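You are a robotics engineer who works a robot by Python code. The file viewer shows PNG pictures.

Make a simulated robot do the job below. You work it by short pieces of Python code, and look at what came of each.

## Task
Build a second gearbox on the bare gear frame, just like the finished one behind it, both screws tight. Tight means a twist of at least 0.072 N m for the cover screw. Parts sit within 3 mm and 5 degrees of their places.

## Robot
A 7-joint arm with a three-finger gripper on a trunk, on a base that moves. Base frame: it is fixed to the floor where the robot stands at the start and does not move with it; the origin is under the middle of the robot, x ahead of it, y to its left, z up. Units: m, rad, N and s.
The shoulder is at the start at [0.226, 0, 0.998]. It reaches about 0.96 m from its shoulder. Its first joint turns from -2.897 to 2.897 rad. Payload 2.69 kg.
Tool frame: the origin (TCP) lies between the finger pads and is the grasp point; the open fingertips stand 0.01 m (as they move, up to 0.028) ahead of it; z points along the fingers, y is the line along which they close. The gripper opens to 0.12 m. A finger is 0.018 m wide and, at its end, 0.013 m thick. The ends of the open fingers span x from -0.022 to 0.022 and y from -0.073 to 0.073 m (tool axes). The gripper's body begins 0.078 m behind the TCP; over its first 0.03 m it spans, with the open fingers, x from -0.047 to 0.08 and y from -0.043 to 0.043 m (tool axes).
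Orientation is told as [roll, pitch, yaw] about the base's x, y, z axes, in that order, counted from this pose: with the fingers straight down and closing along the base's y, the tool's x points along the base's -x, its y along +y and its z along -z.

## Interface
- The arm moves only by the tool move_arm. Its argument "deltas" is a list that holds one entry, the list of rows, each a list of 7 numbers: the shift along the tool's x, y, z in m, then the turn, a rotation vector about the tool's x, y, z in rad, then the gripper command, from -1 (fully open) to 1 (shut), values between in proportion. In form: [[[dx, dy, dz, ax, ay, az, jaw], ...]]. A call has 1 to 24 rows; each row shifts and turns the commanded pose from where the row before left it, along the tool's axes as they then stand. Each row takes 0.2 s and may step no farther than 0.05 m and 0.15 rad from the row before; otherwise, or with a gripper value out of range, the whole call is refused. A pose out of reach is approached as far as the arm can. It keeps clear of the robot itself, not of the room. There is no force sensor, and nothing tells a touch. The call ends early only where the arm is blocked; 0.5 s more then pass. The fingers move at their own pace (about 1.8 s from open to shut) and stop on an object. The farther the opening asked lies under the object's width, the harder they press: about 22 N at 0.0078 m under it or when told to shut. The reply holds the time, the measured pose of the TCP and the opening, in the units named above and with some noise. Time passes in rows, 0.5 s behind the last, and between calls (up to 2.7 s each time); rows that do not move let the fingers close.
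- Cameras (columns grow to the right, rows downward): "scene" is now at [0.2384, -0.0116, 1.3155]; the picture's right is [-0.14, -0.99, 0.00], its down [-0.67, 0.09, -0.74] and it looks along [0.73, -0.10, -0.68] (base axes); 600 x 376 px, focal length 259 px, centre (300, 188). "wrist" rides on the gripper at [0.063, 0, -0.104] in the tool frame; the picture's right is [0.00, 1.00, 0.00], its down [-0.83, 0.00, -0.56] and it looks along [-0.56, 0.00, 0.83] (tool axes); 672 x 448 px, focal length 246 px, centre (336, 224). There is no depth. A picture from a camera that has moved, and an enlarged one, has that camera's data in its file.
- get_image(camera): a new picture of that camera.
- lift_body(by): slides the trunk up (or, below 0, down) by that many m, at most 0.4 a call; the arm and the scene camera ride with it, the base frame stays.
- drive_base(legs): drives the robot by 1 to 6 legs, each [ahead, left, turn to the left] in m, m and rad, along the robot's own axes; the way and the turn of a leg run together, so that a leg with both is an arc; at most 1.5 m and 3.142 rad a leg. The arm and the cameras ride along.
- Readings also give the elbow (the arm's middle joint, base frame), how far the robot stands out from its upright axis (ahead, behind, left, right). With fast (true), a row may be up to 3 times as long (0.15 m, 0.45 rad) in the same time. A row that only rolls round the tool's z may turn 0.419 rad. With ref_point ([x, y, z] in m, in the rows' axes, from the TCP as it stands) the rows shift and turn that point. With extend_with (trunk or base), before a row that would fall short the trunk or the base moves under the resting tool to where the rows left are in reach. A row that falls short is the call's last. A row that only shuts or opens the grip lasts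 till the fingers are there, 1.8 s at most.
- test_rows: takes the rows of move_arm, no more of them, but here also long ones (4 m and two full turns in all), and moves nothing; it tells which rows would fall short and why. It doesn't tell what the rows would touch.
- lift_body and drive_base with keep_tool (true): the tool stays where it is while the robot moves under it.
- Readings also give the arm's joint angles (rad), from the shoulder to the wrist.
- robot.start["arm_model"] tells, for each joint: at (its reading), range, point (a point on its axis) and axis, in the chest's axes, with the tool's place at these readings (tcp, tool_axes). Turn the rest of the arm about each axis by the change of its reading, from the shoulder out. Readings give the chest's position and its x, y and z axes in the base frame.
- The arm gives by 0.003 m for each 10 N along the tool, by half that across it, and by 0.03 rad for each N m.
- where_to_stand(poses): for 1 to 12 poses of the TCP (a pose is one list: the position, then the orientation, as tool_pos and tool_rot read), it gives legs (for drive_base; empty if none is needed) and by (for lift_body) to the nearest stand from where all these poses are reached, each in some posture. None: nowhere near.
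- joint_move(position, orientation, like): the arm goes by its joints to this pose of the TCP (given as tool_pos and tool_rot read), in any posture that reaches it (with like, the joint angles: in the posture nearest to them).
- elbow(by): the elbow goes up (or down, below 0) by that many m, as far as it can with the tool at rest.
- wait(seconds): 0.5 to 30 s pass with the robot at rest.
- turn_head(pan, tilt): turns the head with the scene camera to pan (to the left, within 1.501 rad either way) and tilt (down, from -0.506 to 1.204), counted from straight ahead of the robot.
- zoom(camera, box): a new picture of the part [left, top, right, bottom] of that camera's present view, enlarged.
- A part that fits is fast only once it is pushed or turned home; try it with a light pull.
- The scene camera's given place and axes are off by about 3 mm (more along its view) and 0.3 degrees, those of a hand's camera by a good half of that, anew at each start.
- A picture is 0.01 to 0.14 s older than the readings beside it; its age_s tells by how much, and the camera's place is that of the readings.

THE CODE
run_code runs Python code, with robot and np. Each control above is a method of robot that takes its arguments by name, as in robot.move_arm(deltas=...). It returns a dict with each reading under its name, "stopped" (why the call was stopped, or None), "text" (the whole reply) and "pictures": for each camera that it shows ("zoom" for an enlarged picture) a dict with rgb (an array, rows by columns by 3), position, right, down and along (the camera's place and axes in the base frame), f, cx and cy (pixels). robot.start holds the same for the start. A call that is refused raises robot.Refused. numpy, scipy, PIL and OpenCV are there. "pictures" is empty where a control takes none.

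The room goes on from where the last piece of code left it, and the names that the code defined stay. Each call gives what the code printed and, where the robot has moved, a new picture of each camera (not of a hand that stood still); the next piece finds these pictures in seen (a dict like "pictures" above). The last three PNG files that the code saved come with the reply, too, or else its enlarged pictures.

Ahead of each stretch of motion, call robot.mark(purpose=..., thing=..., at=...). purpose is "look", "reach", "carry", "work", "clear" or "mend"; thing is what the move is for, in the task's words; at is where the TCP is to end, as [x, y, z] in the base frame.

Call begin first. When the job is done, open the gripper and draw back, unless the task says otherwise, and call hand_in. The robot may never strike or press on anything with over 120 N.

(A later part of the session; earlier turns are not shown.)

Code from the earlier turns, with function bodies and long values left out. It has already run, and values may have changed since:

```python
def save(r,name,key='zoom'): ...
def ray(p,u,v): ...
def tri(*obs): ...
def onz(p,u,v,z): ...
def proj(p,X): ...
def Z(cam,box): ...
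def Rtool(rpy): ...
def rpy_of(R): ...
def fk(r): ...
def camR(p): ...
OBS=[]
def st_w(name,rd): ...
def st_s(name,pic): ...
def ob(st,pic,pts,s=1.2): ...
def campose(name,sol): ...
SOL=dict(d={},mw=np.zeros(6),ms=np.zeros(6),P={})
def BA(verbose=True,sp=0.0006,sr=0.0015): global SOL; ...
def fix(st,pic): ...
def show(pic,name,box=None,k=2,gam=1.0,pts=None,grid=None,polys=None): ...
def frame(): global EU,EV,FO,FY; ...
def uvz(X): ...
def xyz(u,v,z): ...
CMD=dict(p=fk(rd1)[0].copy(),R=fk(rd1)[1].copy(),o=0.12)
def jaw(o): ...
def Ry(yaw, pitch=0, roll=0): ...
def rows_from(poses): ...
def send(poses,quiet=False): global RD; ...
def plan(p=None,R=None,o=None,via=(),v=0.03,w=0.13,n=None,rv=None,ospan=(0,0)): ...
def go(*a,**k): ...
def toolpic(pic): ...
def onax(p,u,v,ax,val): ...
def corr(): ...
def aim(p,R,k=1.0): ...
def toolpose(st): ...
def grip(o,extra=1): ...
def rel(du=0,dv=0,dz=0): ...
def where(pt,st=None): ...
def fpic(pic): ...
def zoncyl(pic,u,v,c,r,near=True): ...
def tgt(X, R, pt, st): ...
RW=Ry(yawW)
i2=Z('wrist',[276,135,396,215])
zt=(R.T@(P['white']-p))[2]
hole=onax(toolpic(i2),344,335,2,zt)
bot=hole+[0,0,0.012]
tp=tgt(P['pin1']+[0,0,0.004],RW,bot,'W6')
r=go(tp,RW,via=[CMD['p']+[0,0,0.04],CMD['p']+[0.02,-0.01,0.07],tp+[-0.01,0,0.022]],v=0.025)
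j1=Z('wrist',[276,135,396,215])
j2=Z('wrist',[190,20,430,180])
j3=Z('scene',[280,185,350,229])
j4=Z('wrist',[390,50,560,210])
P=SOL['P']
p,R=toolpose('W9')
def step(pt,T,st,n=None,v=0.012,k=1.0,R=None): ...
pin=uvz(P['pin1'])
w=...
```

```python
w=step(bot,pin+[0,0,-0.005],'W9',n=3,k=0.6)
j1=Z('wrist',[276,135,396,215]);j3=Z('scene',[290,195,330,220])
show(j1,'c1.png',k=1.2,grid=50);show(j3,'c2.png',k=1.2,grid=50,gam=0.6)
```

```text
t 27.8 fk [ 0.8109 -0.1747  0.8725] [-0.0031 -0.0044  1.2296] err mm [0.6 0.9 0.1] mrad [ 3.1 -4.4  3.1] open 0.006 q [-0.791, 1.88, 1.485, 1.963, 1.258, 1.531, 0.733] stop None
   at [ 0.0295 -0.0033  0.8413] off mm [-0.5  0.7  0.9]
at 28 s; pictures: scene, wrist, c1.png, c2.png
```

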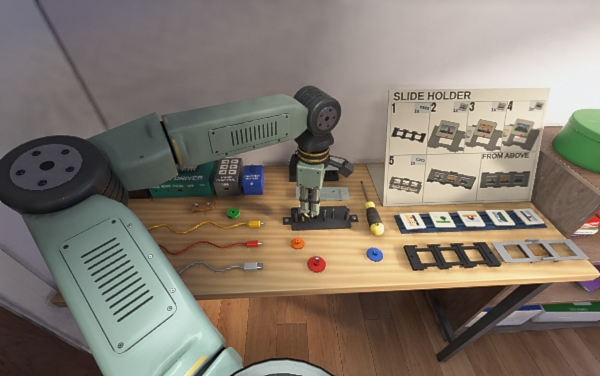

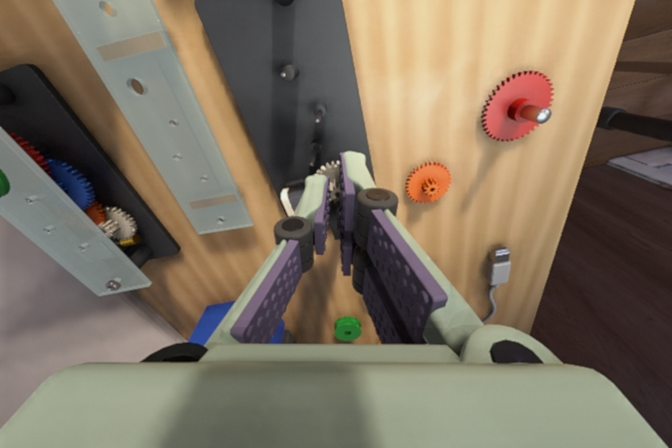

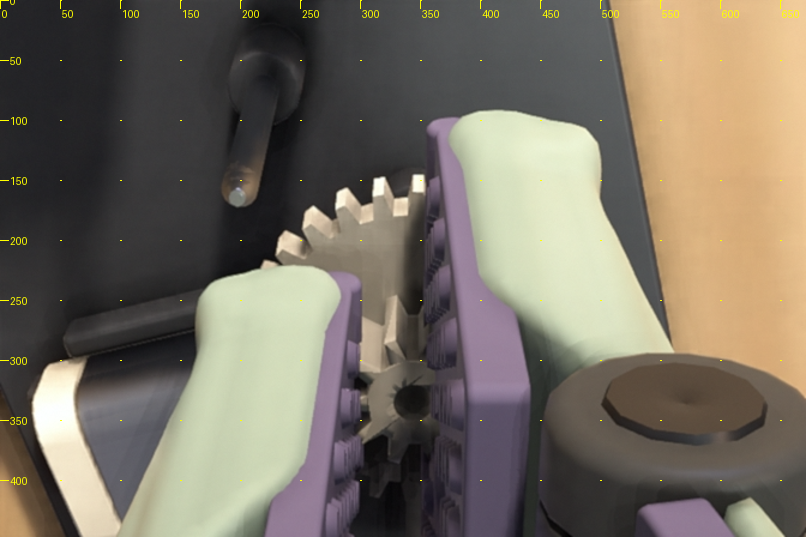

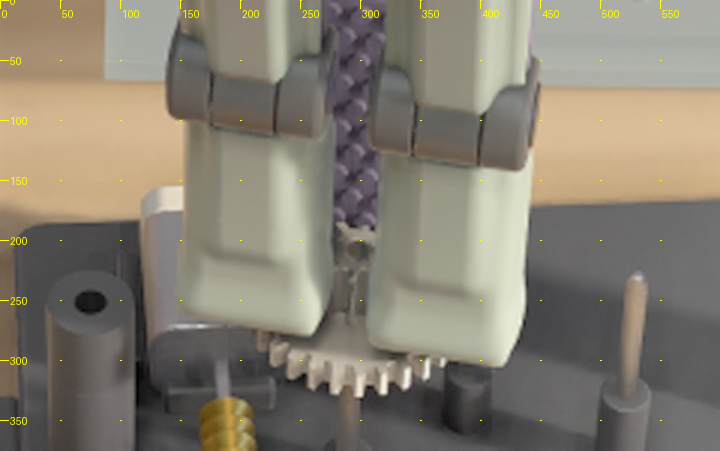

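```python
w=step(bot,[pin[0],pin[1],0.8145],'W9',k=0.6,v=0.01)
j1=Z('wrist',[276,135,396,215]);j3=Z('scene',[290,200,330,225])
show(j1,'c1.png',k=1.2,grid=50);show(j3,'c2.png',k=1.2,grid=50,gam=0.6)
```

```text
t 29.0 fk [ 0.8102 -0.1743  0.8463] [-0.0093 -0.0064  1.2299] err mm [0.3 0.9 0.6] mrad [  2.9 -10.9   3.4] open 0.006 q [-0.791, 1.852, 1.531, 1.991, 1.309, 1.491, 0.716] stop None
   at [ 0.0298 -0.0038  0.815 ] off mm [-0.2  0.2  0.5]
at 29 s; pictures: scene, wrist, c1.png, c2.png
```

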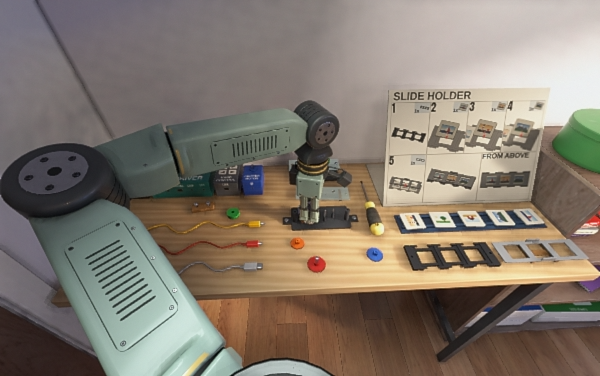

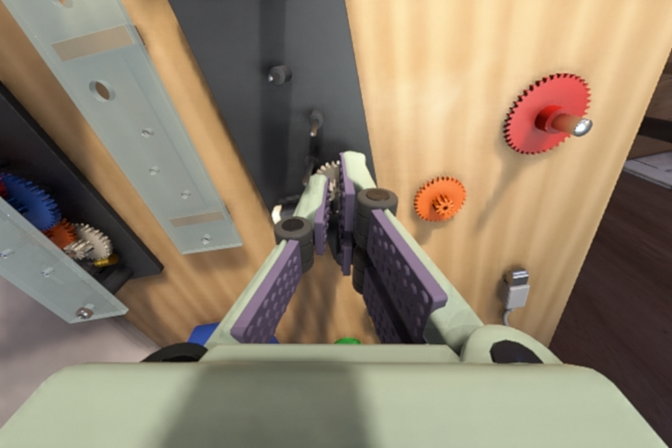

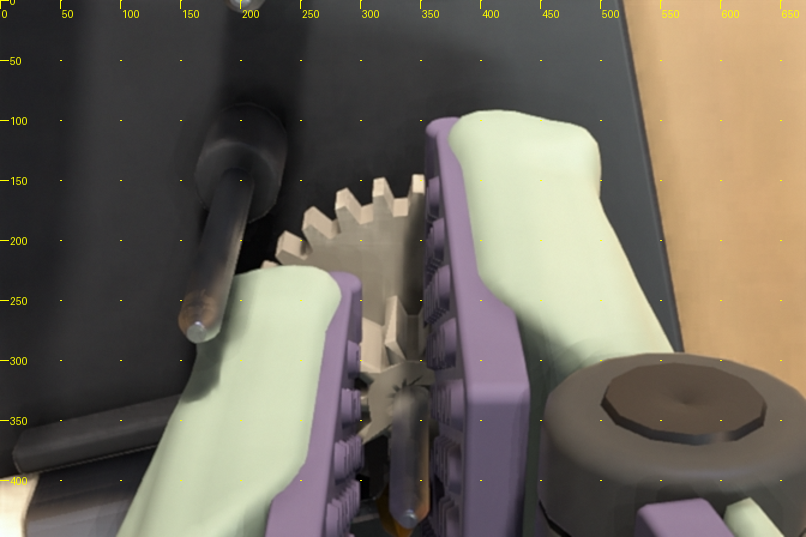

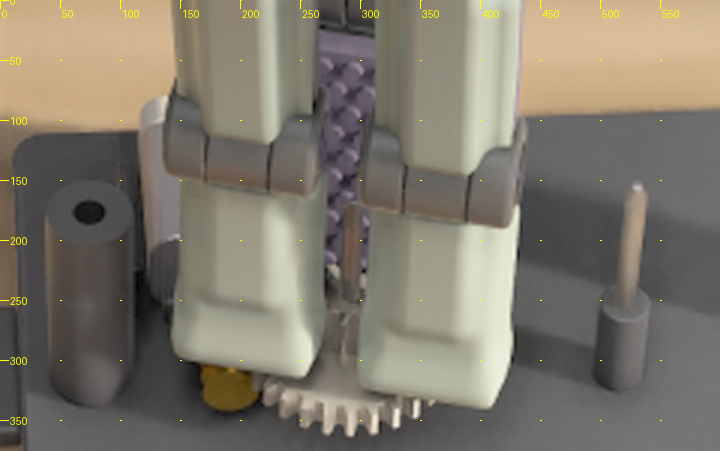

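```python
robot.mark(purpose='clear',thing='white gear',at=list(map(float,rel(0,0,0.04))))
send([(CMD['p'],CMD['R'],0.017)],quiet=True)
tp=np.array([*P['orange'][:2],0.855]);RO=Ry(FY+np.pi)
send(plan(rel(0,0,0.038),v=0.02),quiet=True)
robot.mark(purpose='reach',thing='orange gear',at=list(map(float,tp)))
r=go(tp,RO,0.024,via=[CMD['p']+[-0.01,0,0.008],tp+[0.0,0,0.035]],w=0.148)
st_w('W10',r)
k1=Z('wrist',[276,125,396,205]);k2=Z('wrist',[230,0,500,130]);k3=Z('scene',[280,185,350,229])
show(k1,'c1.png',k=1.5,grid=50);show(k2,'c2.png',k=1.5,grid=50,gam=0.6);show(k3,'c3.png',k=1.5,grid=50,gam=0.6)
```

```text
t 34.5 fk [ 0.7491 -0.1369  0.8542] [-0.0008 -0.0037  3.055 ] err mm [ 0.3 -0.9 -0.8] mrad [ 1.1  3.6 -3.7] open 0.0242 q [-0.979, 1.862, 1.443, 2.199, 1.258, 1.503, -1.141] stop None
at 35 s; pictures: scene, wrist, c1.png, c2.png, c3.png
```

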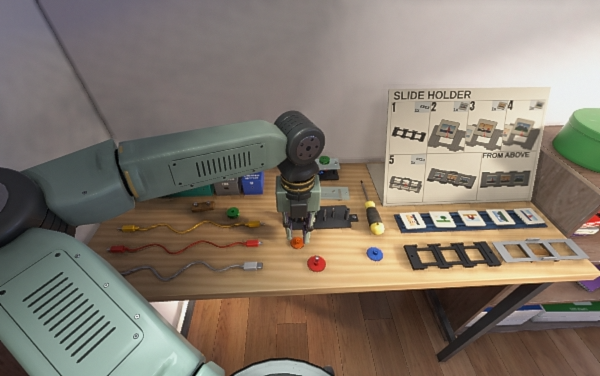

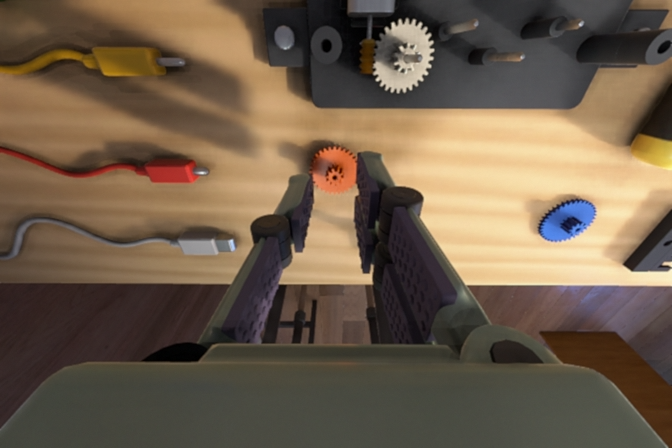

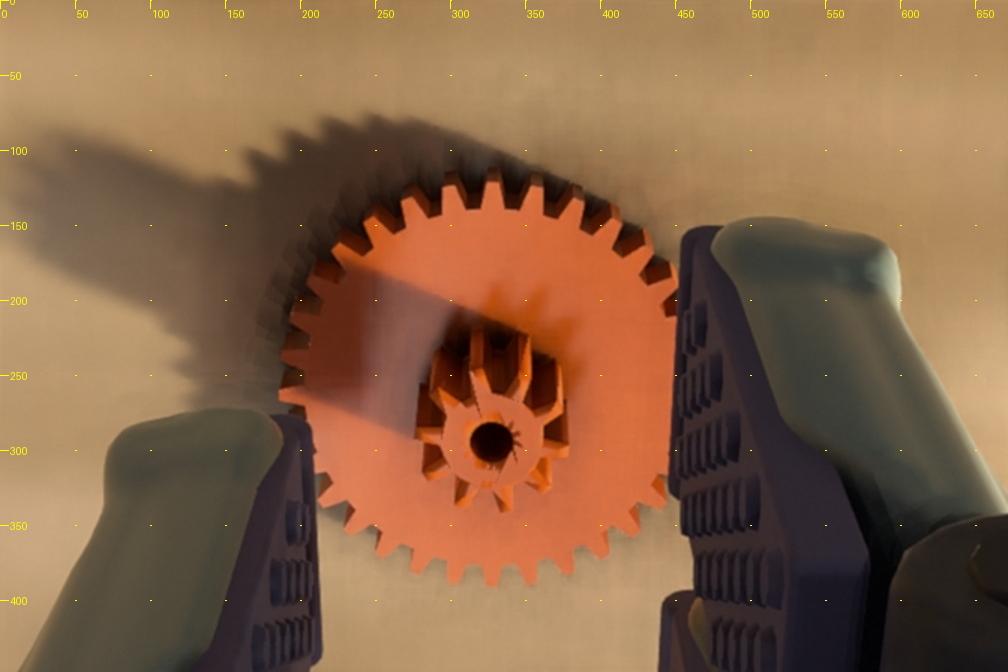

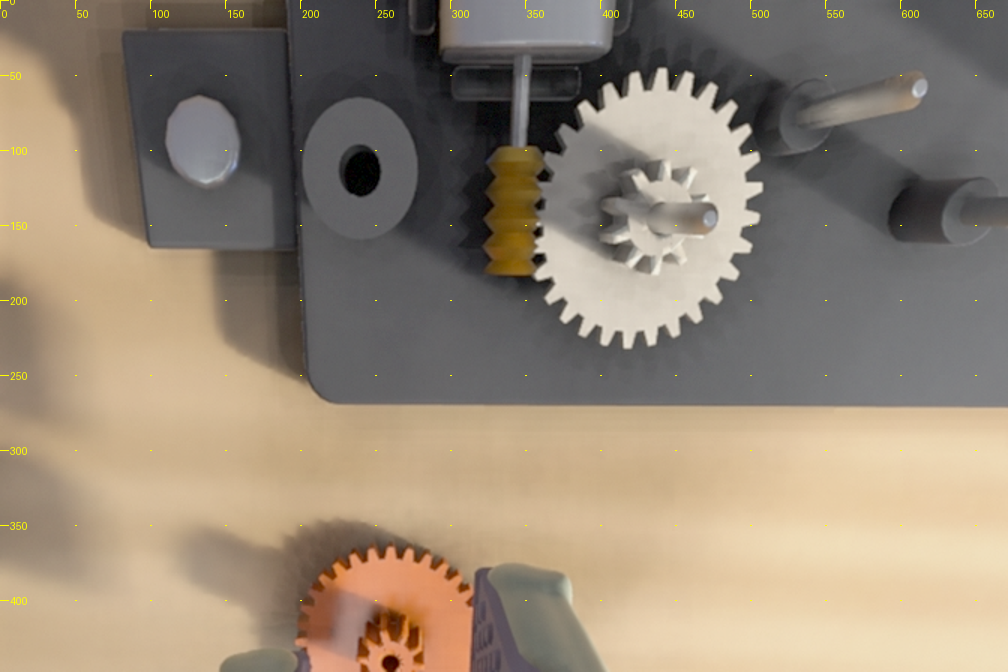

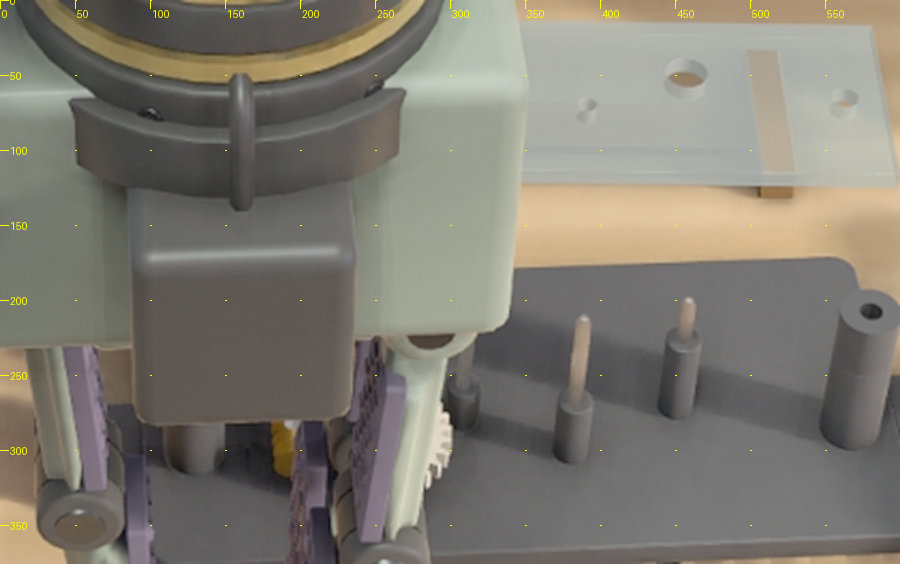

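```python
k4=Z('wrist',[520,180,620,260]);k5=Z('wrist',[420,0,672,100])
show(k4,'c1.png',k=1.5,grid=50);show(k5,'c2.png',k=1.5,grid=50,gam=0.6)
ob('W10',k1,dict(orange=(328,295)))
ob('W10',k2,dict(pin1=(473,145),pin2=(613,58.5),postL=(240.5,113.5),boltL=(135.5,94),col2=(538,78),col3=(648,140.5),fwL=(302,57),fwR=(386,58)))
BA(verbose=False);frame();P=SOL['P'];print(SOL['d']['W10'],P['orange'])
def zonaxis(pic,u,v,c):
    o,d=ray(pic,u,v);t=(np.array(c)[:2]-o[:2])@d[:2]/(d[:2]@d[:2]);x=o+t*d;return x[2],np.linalg.norm(x[:2]-np.array(c)[:2])
K2=fix('W10',k2)
print('white top',zonaxis(K2,439,144,P['pin1']),'wheel top',zonaxis(K2,430.5,140,P['pin1']),P['col1'])
for z in (.815,.817,.819): print(z,uvz((onz(K2,441,45,z)+onz(K2,418,232,z))/2),np.linalg.norm(onz(K2,441,45,z)-onz(K2,418,232,z)))
print(uvz(P['pin1']))
```

```text
rms 0.5469746971407922 mw [ 0.0012 -0.0002  0.0002 -0.0027  0.0011 -0.0008] ms [ 0.0014  0.     -0.0014 -0.0014  0.0056 -0.0036]
  bad W6 col2 [-1.317   3.1163]
[-0.0003  0.0004  0.0013  0.0003 -0.0002  0.0003] [ 0.7492 -0.1361  0.8133]
white top (np.float64(0.8225695006175245), np.float64(7.760899110483601e-05)) wheel top (np.float64(0.8151921113541338), np.float64(0.0007009439550131903)) [ 0.809  -0.1743  0.8112]
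0.815 [ 0.0302 -0.0041  0.815 ] 0.030057832768819355
0.817 [ 0.0306 -0.0041  0.817 ] 0.02963999653651092
0.819 [ 0.0311 -0.0041  0.819 ] 0.02922216030420238
[ 0.03   -0.004   0.8452]
at 35 s; pictures: c1.png, c2.png
```

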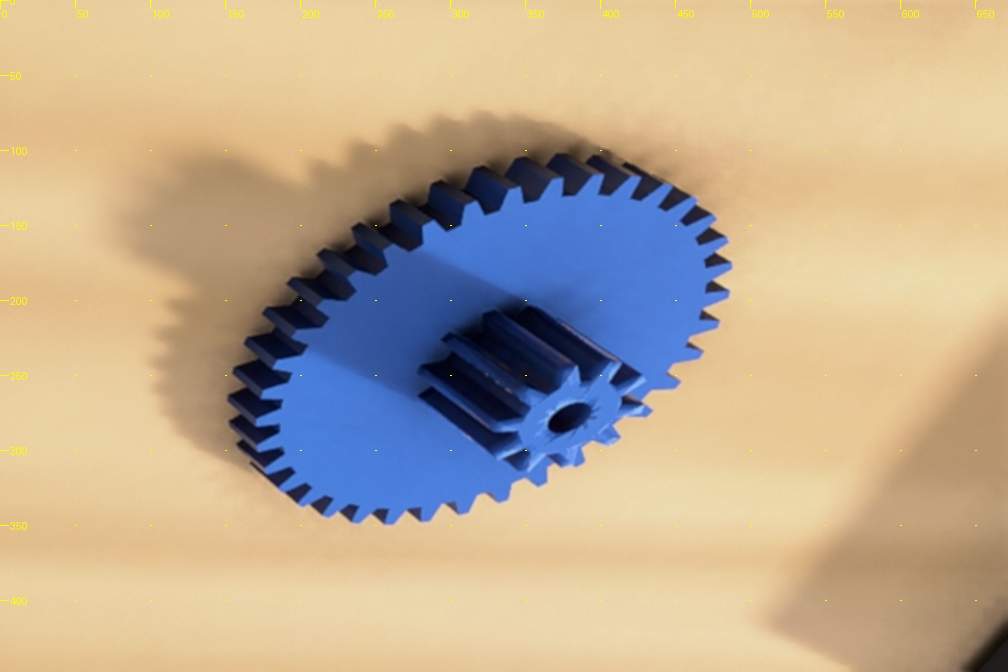

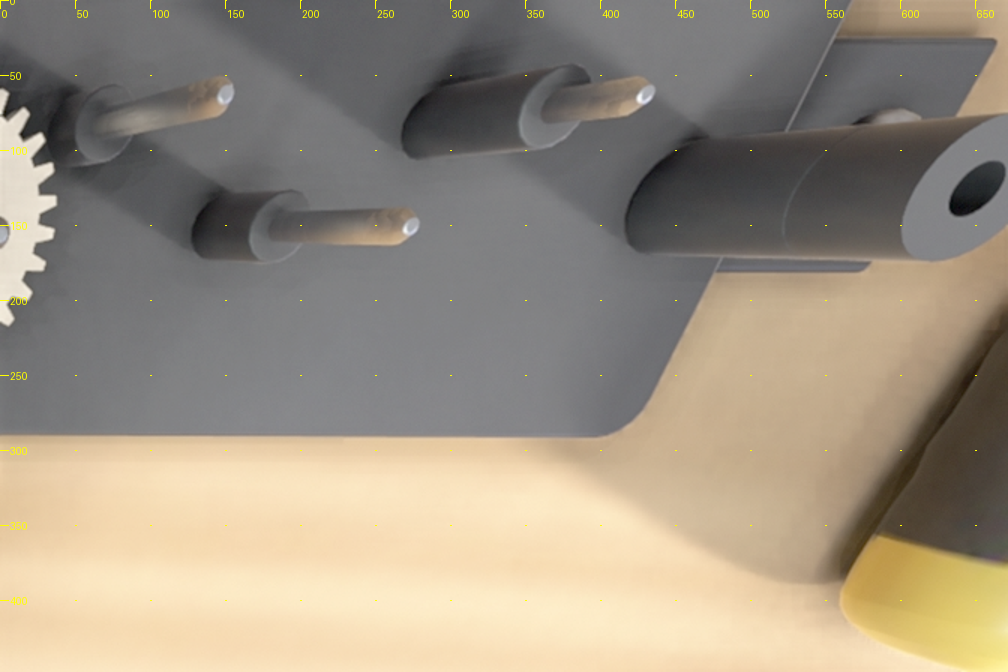

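```python
ob('W10',k4,dict(blue=(379,278.5)),s=2)
ob('W10',k5,dict(pin2=(150.5,63),pin3=(274,151),pin4=(431,63),postR=(651.5,125.5),col3=(186,151),col4=(370,70.5)))
OBS[:]=[o for o in OBS if not(o[0]=='W6' and o[1]=='col2')]
BA(verbose=False);frame();P=SOL['P'];print(SOL['d']['W10'],P['orange'],P['blue'])
tp=tgt(P['orange'],RO,[0,0.0008,0.0203],'W10')
robot.mark(purpose='reach',thing='orange gear',at=list(map(float,tp)))
r=go(*aim(tp,RO,0.5),0.024,v=0.012)
st_w('W11',r)
i1=Z('wrist',[276,135,396,215]);show(i1,'c1.png',k=1.5,grid=50)
p,R=fk(r);g=R.T@(P['orange']-p-SOL['d']['W10'][:3]);print(g)
if abs(g[0])<0.0015 and abs(g[1])<0.003 and 0.0188<g[2]<0.022:
    r=grip(0.001)
    i2=Z('wrist',[276,135,396,215]);show(i2,'c2.png',k=1.5,grid=50,gam=0.7)
```

```text
rms 0.5267733078855319 mw [ 0.0012 -0.0001  0.0002 -0.0025  0.0007 -0.0011] ms [ 0.0012 -0.0002 -0.0015 -0.0017  0.006  -0.0043]
[-0.0003  0.0003  0.0012  0.0005 -0.0003  0.0004] [ 0.7492 -0.1361  0.8132] [ 0.6948 -0.3082  0.8131]
t 35.6 fk [ 0.7504 -0.1362  0.8316] [-0.0004  0.0043  3.0646] err mm [ 0.9 -1.  -1.1] mrad [ 0.7 -2.5  4.1] open 0.0242 q [-0.976, 1.841, 1.496, 2.217, 1.314, 1.466, -1.161] stop None
[-0.0009  0.0003  0.0196]
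t 36.5 fk [ 0.7504 -0.1362  0.8315] [-0.0004  0.0042  3.0626] err mm [ 0.9 -1.  -1.2] mrad [ 0.7 -2.4  2.1] open 0.0062 q [-0.976, 1.841, 1.496, 2.217, 1.314, 1.466, -1.159] stop None
at 37 s; pictures: scene, wrist, c1.png, c2.png
```

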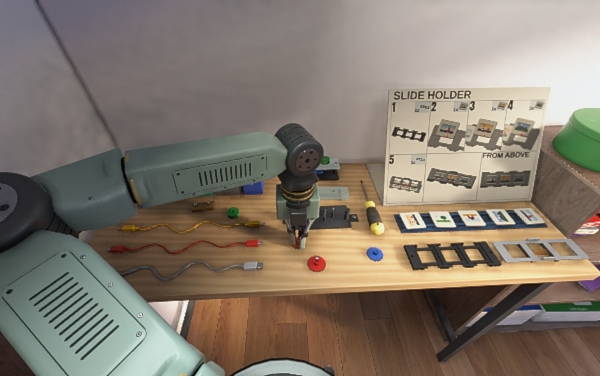

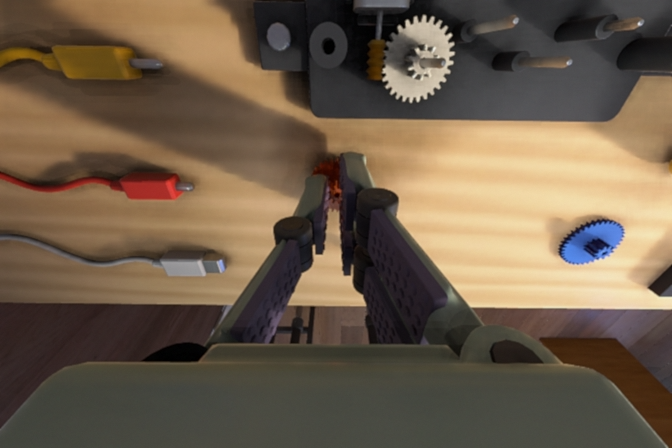

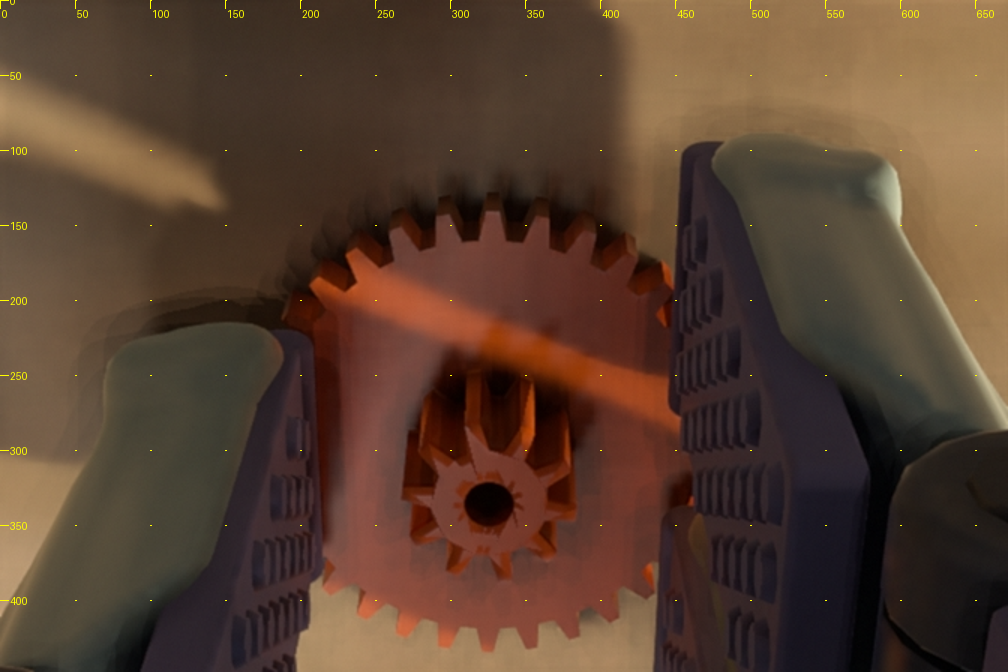

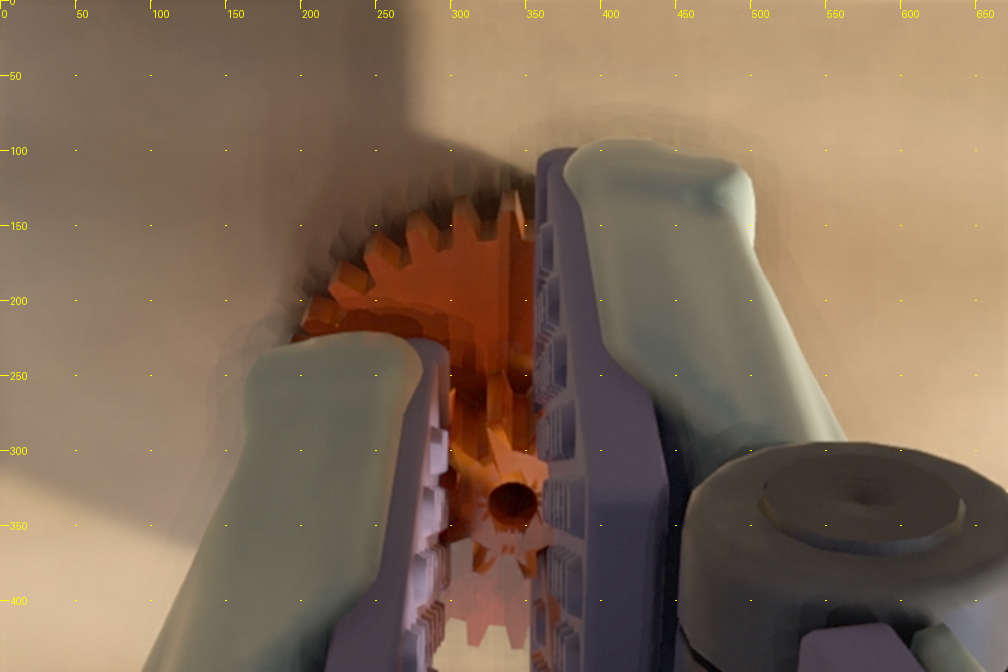

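```python
ob('W11',i1,dict(orange=(325.5,336)))
hole=onax(toolpic(i2),342,334.5,2,0.0196);bot=hole+[0,0,0.0118];print(hole)
RO2=Ry(FY+np.radians(272))
tp=tgt(P['pin2']+[0,0,0.004],RO2,bot,'W9')
robot.mark(purpose='carry',thing='orange gear',at=list(map(float,tp)))
r=go(tp,RO2,via=[CMD['p']+[0,0,0.04],CMD['p']+[0.005,-0.005,0.07],tp+[-0.005,0.005,0.018]],w=0.148)
st_w('W12',r)
j1=Z('wrist',[276,135,396,215]);j2=Z('wrist',[210,20,450,180]);j3=Z('scene',[280,185,350,229])
show(j1,'c1.png',k=1.5,grid=50,gam=0.7);show(j2,'c2.png',k=1.5,grid=50,gam=0.6);show(j3,'c3.png',k=1.5,grid=50,gam=0.6)
```

```text
[0.0002 0.0011 0.0196]
t 39.7 fk [ 0.8172 -0.1921  0.8815] [ 0.0026 -0.0007 -1.6193] err mm [0.2 0.7 1.1] mrad [-0.8 -2.6  0.6] open 0.006 q [-0.744, 1.927, 1.503, 1.918, 1.215, 1.51, -2.698] stop None
at 40 s; pictures: scene, wrist, c1.png, c2.png, c3.png
```

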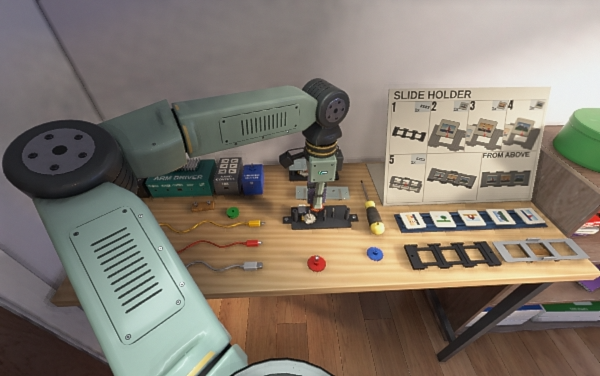

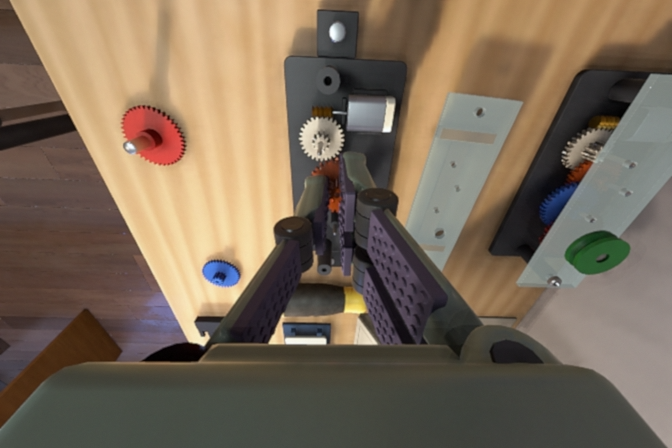

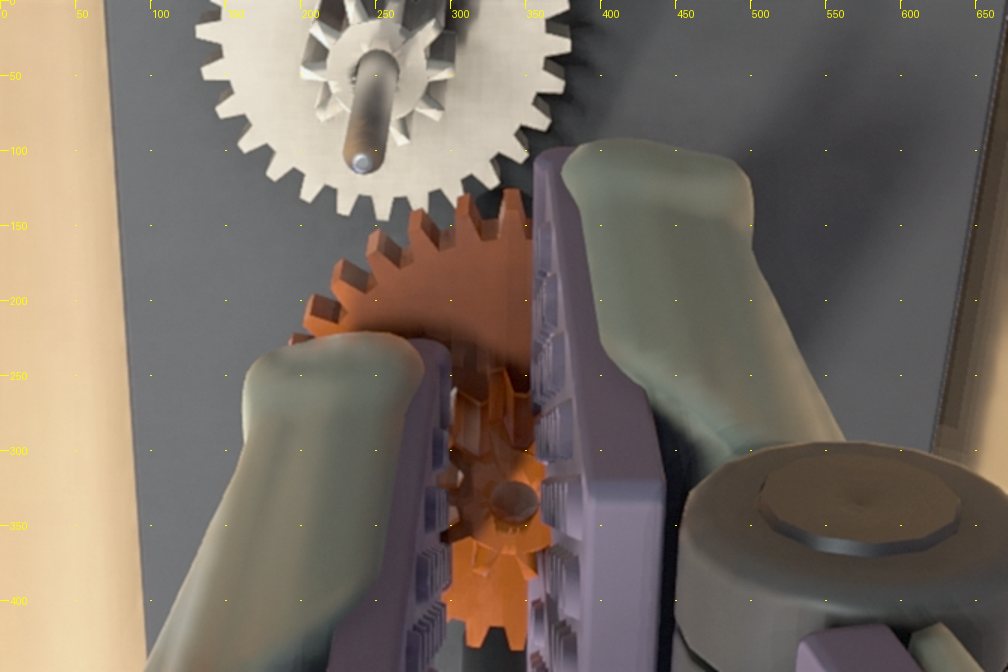

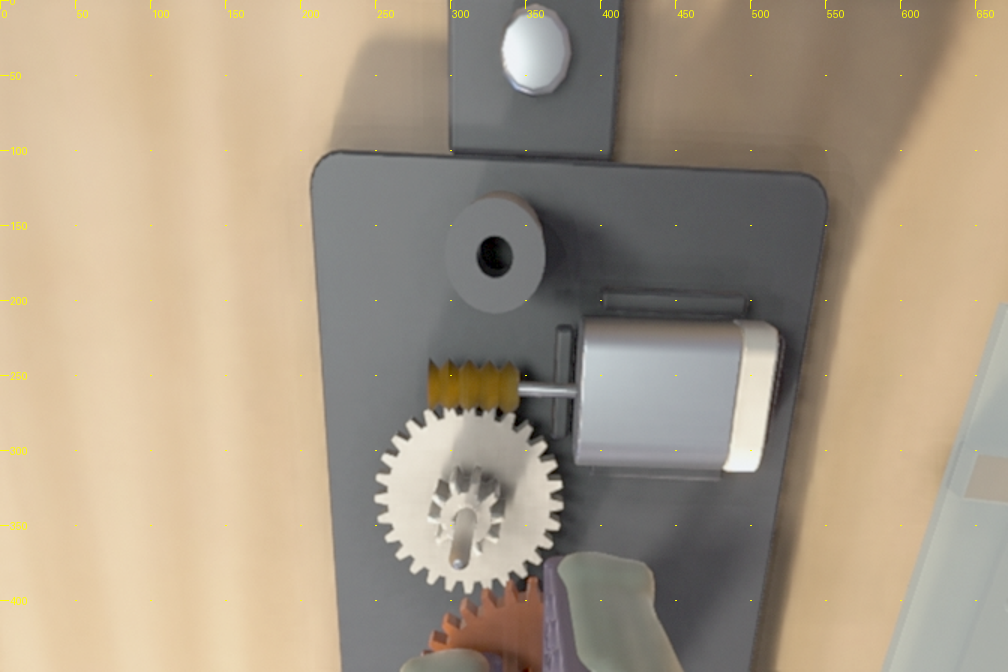

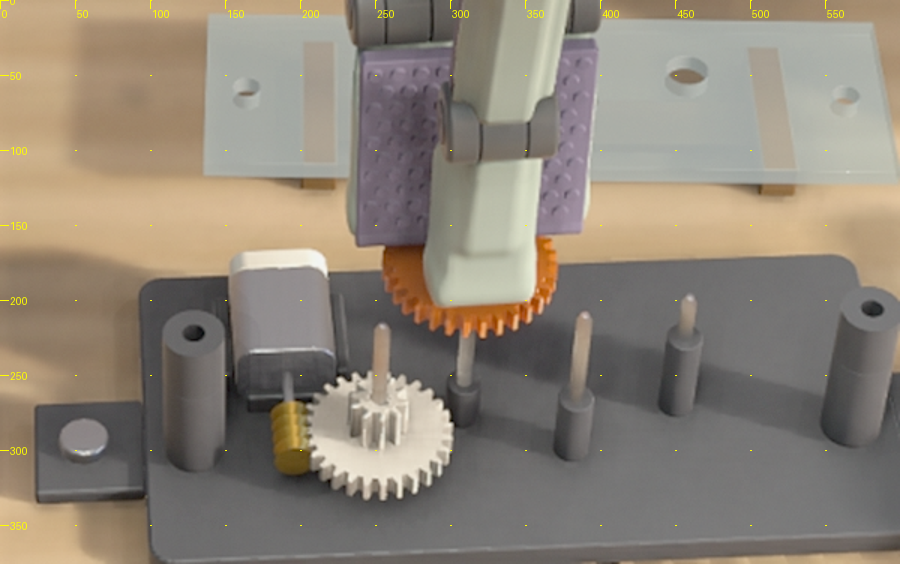

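```python
j4=Z('wrist',[390,85,570,275]);j5=Z('wrist',[490,60,672,300]);j6=Z('wrist',[190,215,370,335])
show(j4,'c1.png',k=2,grid=50);show(j5,'c2.png',k=2,grid=50,gam=0.8);show(j6,'c3.png',k=1.5,grid=50,gam=0.6)
```

```text
at 40 s; pictures: c1.png, c2.png, c3.png
```

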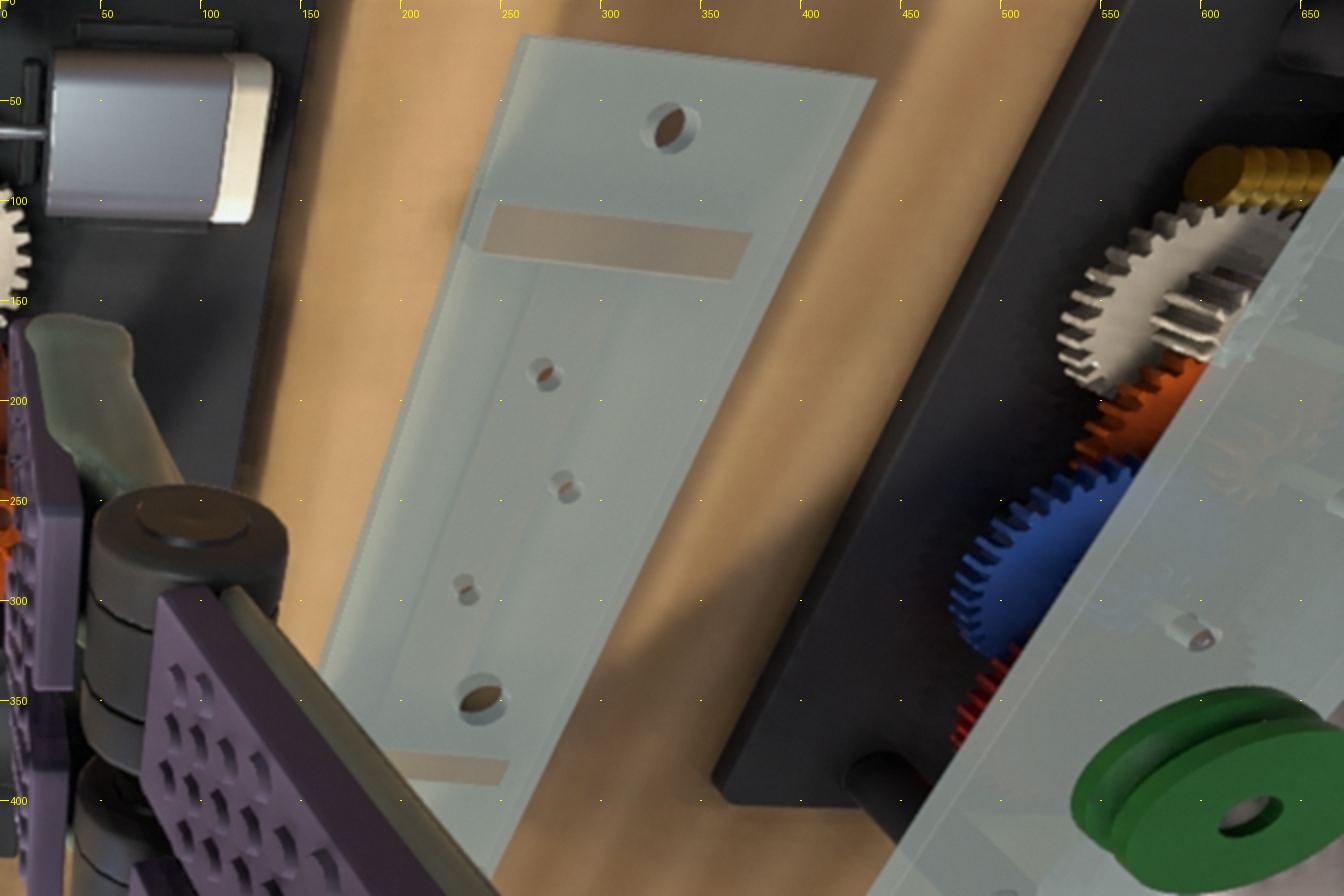

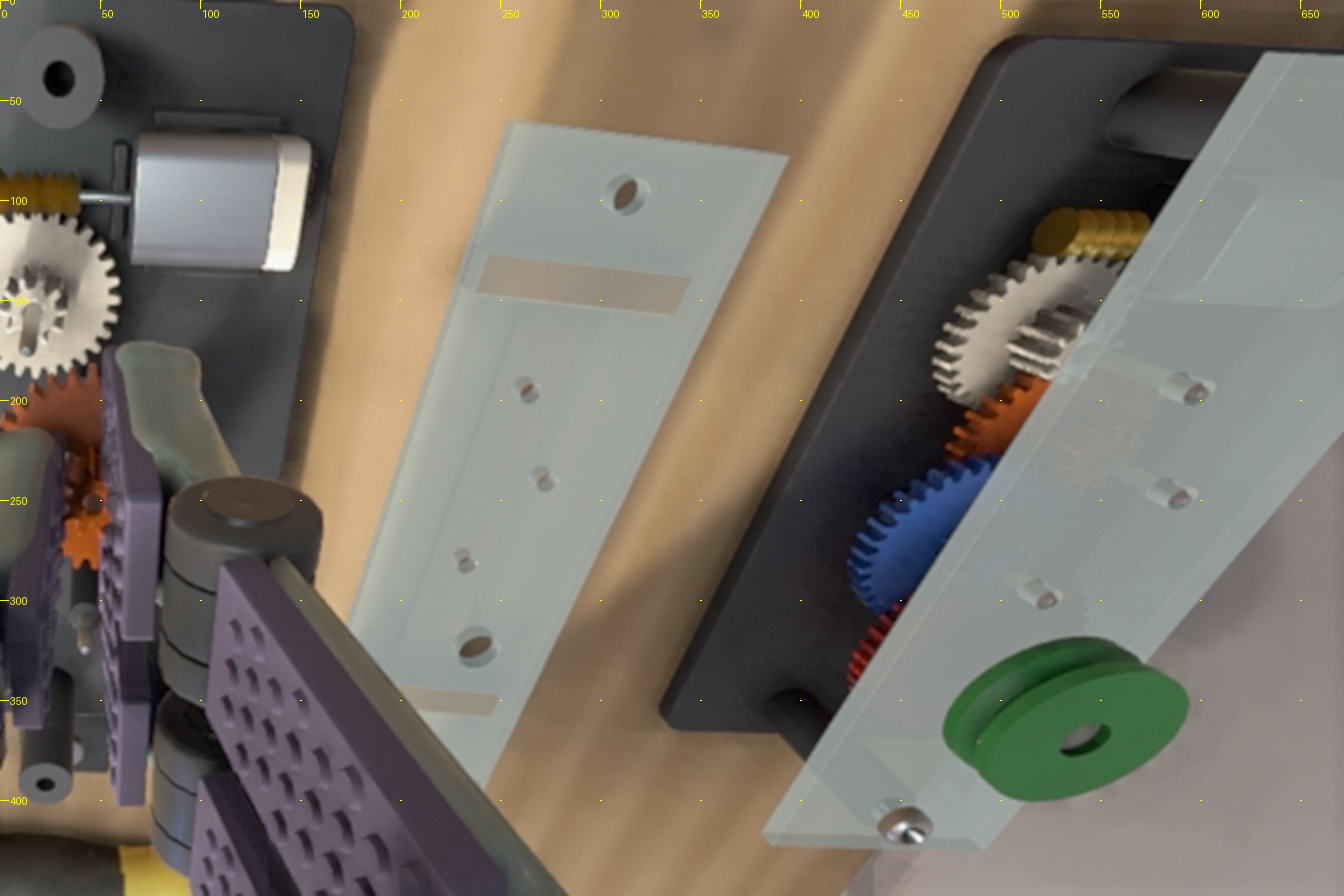

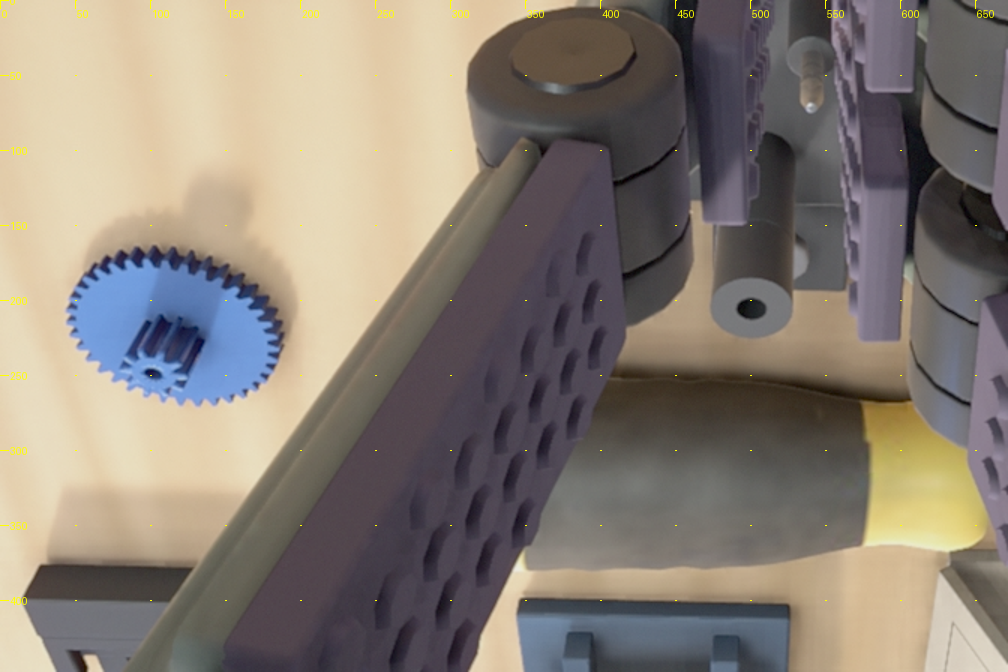

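```python
st_s('S12',j3)
ob('S12',j3,dict(postL=(129,222),postR=(581,206.5),pin1=(255,217.5),pin3=(389.5,210),pin4=(460,198),boltL=(55.5,292),col3=(384,265),col4=(455.5,225),chB=(458,48),chR=(564,65),chL=(164,59)))
ob('W12',j1,dict(pin1=(241,108)))
ob('W12',j2,dict(postL=(330,171),boltL=(357,34),pin1=(305,375.5)))
ob('W12',j6,dict(postR=(501,205),pin4=(539.5,72),blue=(102.5,248),col4=(541,38)))
ob('W12',j4,dict(chL=(338,65),chB=(242,352),ch3=(234,297),mpul=(625,408),ch1=(274,189),ch2=(284.5,245.5)),s=1.6)
ob('W12',j5,dict(mscrewR=(455,416)),s=1.5)
BA(verbose=False);frame();P=SOL['P'];print(SOL['d']['W12'])
pin=uvz(P['pin2']);print(pin,where(bot,'W12'))
p,R=toolpose('W12');print(proj(fix('S12',j3),p+R@(hole+[0,0,0.008])))
```

```text
rms 0.5150409476463536 mw [ 0.0009  0.0001  0.0002 -0.0026 -0.0001 -0.0013] ms [ 0.0009 -0.0002 -0.0015 -0.0015  0.006  -0.0044]
[ 0.0003 -0.0001 -0.001  -0.0002  0.0012  0.    ]
[0.0118 0.0065 0.8453] [0.0128 0.0068 0.8491]
[311.7018 168.8167]
at 40 s; pictures: none, as the robot has not moved
```

```python
def zerr(): return (fk(RD)[0]-CMD['p'])[2]
def thread_on(bot,pin,st,zmid,tol=0.0011):
    w=step(bot,pin+[0,0,0.001],st,n=1,k=0.8)
    if np.linalg.norm((w-pin)[:2])>tol:
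        w=step(bot,pin+[0,0,0.0005],st,n=1,k=0.7)
        if np.linalg.norm((w-pin)[:2])>tol: return False
    w=step(bot,pin+[0,0,-0.004],st,n=2,k=0.6)
    if w[2]>pin[2]-0.0025: return False
    w=step(bot,[pin[0],pin[1],zmid],st,k=0.5,v=0.01)
    return True
ok=thread_on(bot,pin,'W12',0.8203);print(ok)
j1=Z('wrist',[276,135,396,215]);j3=Z('scene',[290,200,330,225])
show(j1,'c1.png',k=1.2,grid=50);show(j3,'c2.png',k=1.2,grid=50,gam=0.6)
```

```text
t 40.2 fk [ 0.8169 -0.1936  0.8799] [ 0.0009 -0.0015 -1.6183] err mm [ 0.2 -0.1  2.3] mrad [-1.6 -0.8  1.6] open 0.006 q [-0.74, 1.925, 1.506, 1.918, 1.216, 1.508, -2.702] stop None
   at [0.0112 0.0066 0.8475] off mm [-0.6  0.1  1.2]
t 41.0 fk [ 0.8168 -0.1934  0.873 ] [ 0.0011 -0.0019 -1.6194] err mm [ 0.1 -0.2  1.6] mrad [-1.9 -1.   0.4] open 0.006 q [-0.74, 1.918, 1.518, 1.925, 1.227, 1.497, -2.704] stop None
   at [0.0115 0.0064 0.8406] off mm [-0.4 -0.  -0.7]
t 41.9 fk [ 0.8166 -0.1919  0.8523] [ 0.0017 -0.0009 -1.6196] err mm [-0.1  1.1  1.2] mrad [-0.9 -1.7  0.3] open 0.006 q [-0.737, 1.878, 1.545, 1.943, 1.276, 1.482, -2.719] stop None
   at [0.0129 0.0062 0.8199] off mm [ 1.1 -0.3 -0.4]
True
at 42 s; pictures: scene, wrist, c1.png, c2.png
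```

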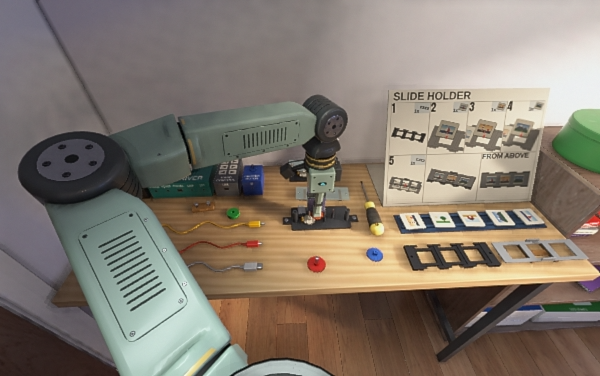

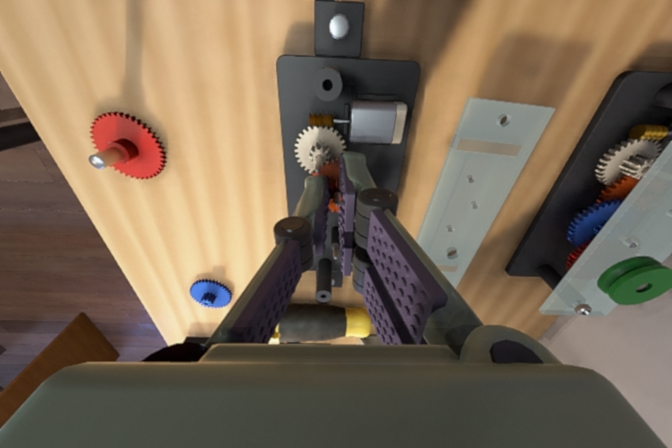

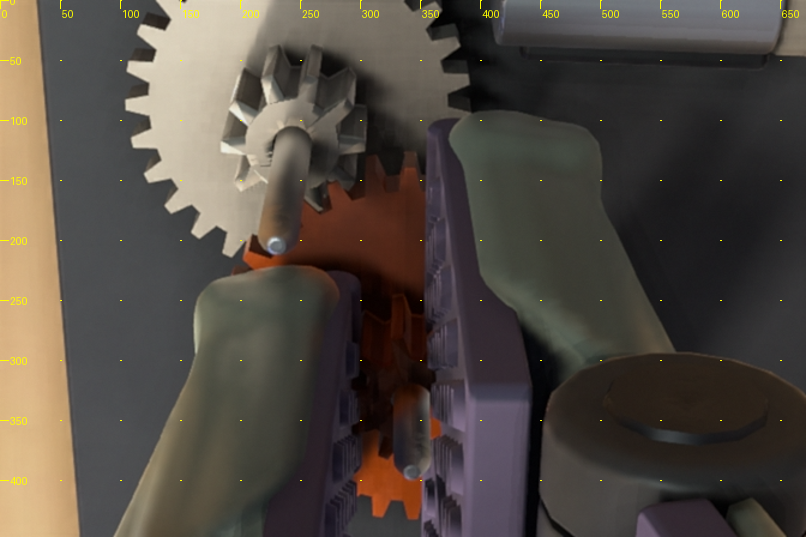

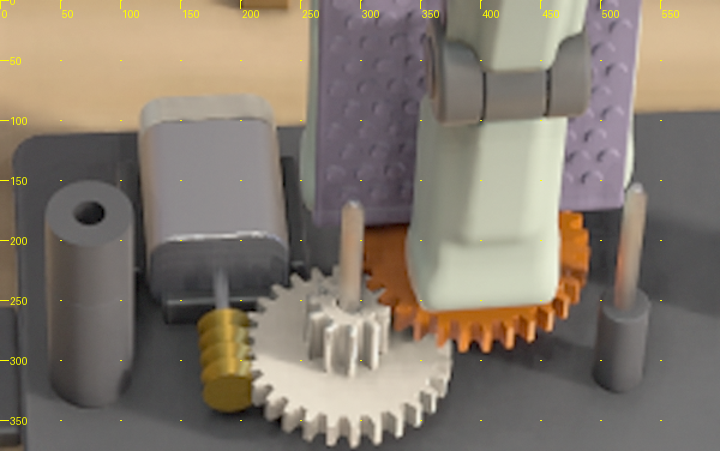

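```python
print(uvz(P['col2']),uvz(P['col3']),uvz(P['col4']))
ps=plan(rel(-0.0005,0,-0.0042),n=2);ps.append((ps[-1][0],ps[-1][1],0.017))
send(ps)
robot.mark(purpose='clear',thing='orange gear',at=list(map(float,rel(0,0,0.036))))
send(plan(rel(0,0,0.036),v=0.02),quiet=True)
tp=np.array([*P['blue'][:2],0.855]);RB=Ry(FY+np.pi)
robot.mark(purpose='reach',thing='blue gear',at=list(map(float,tp)))
r=go(tp,RB,0.024,via=[CMD['p']+[-0.01,-0.005,0.012],tp+[0.01,0.01,0.04]],w=0.148)
st_w('W13',r)
k1=Z('wrist',[276,125,396,205]);k2=Z('wrist',[0,0,300,130]);k3=Z('scene',[280,185,350,229])
show(k1,'c1.png',k=1.5,grid=50);show(k2,'c2.png',k=1.5,grid=50,gam=0.6);show(k3,'c3.png',k=1.5,grid=50,gam=0.6)
```

```text
[0.0118 0.0063 0.8158] [-0.009  -0.0033  0.8212] [-0.0316  0.0072  0.8261]
t 42.8 fk [ 0.8162 -0.1921  0.8471] [ 0.0002 -0.0005 -1.6201] err mm [-0.4  1.3  0.2] mrad [-0.5 -0.2 -0.2] open 0.0168 q [-0.735, 1.873, 1.555, 1.946, 1.283, 1.475, -2.721] stop None
t 47.2 fk [ 0.6945 -0.3076  0.8555] [-0.0023 -0.0003  3.0562] err mm [-0.5  0.4  0.5] mrad [ 2.3  0.1 -1. ] open 0.0237 q [-0.466, 1.77, 1.419, 2.145, 1.321, 1.59, -1.611] stop None
at 47 s; pictures: scene, wrist, c1.png, c2.png, c3.png
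```

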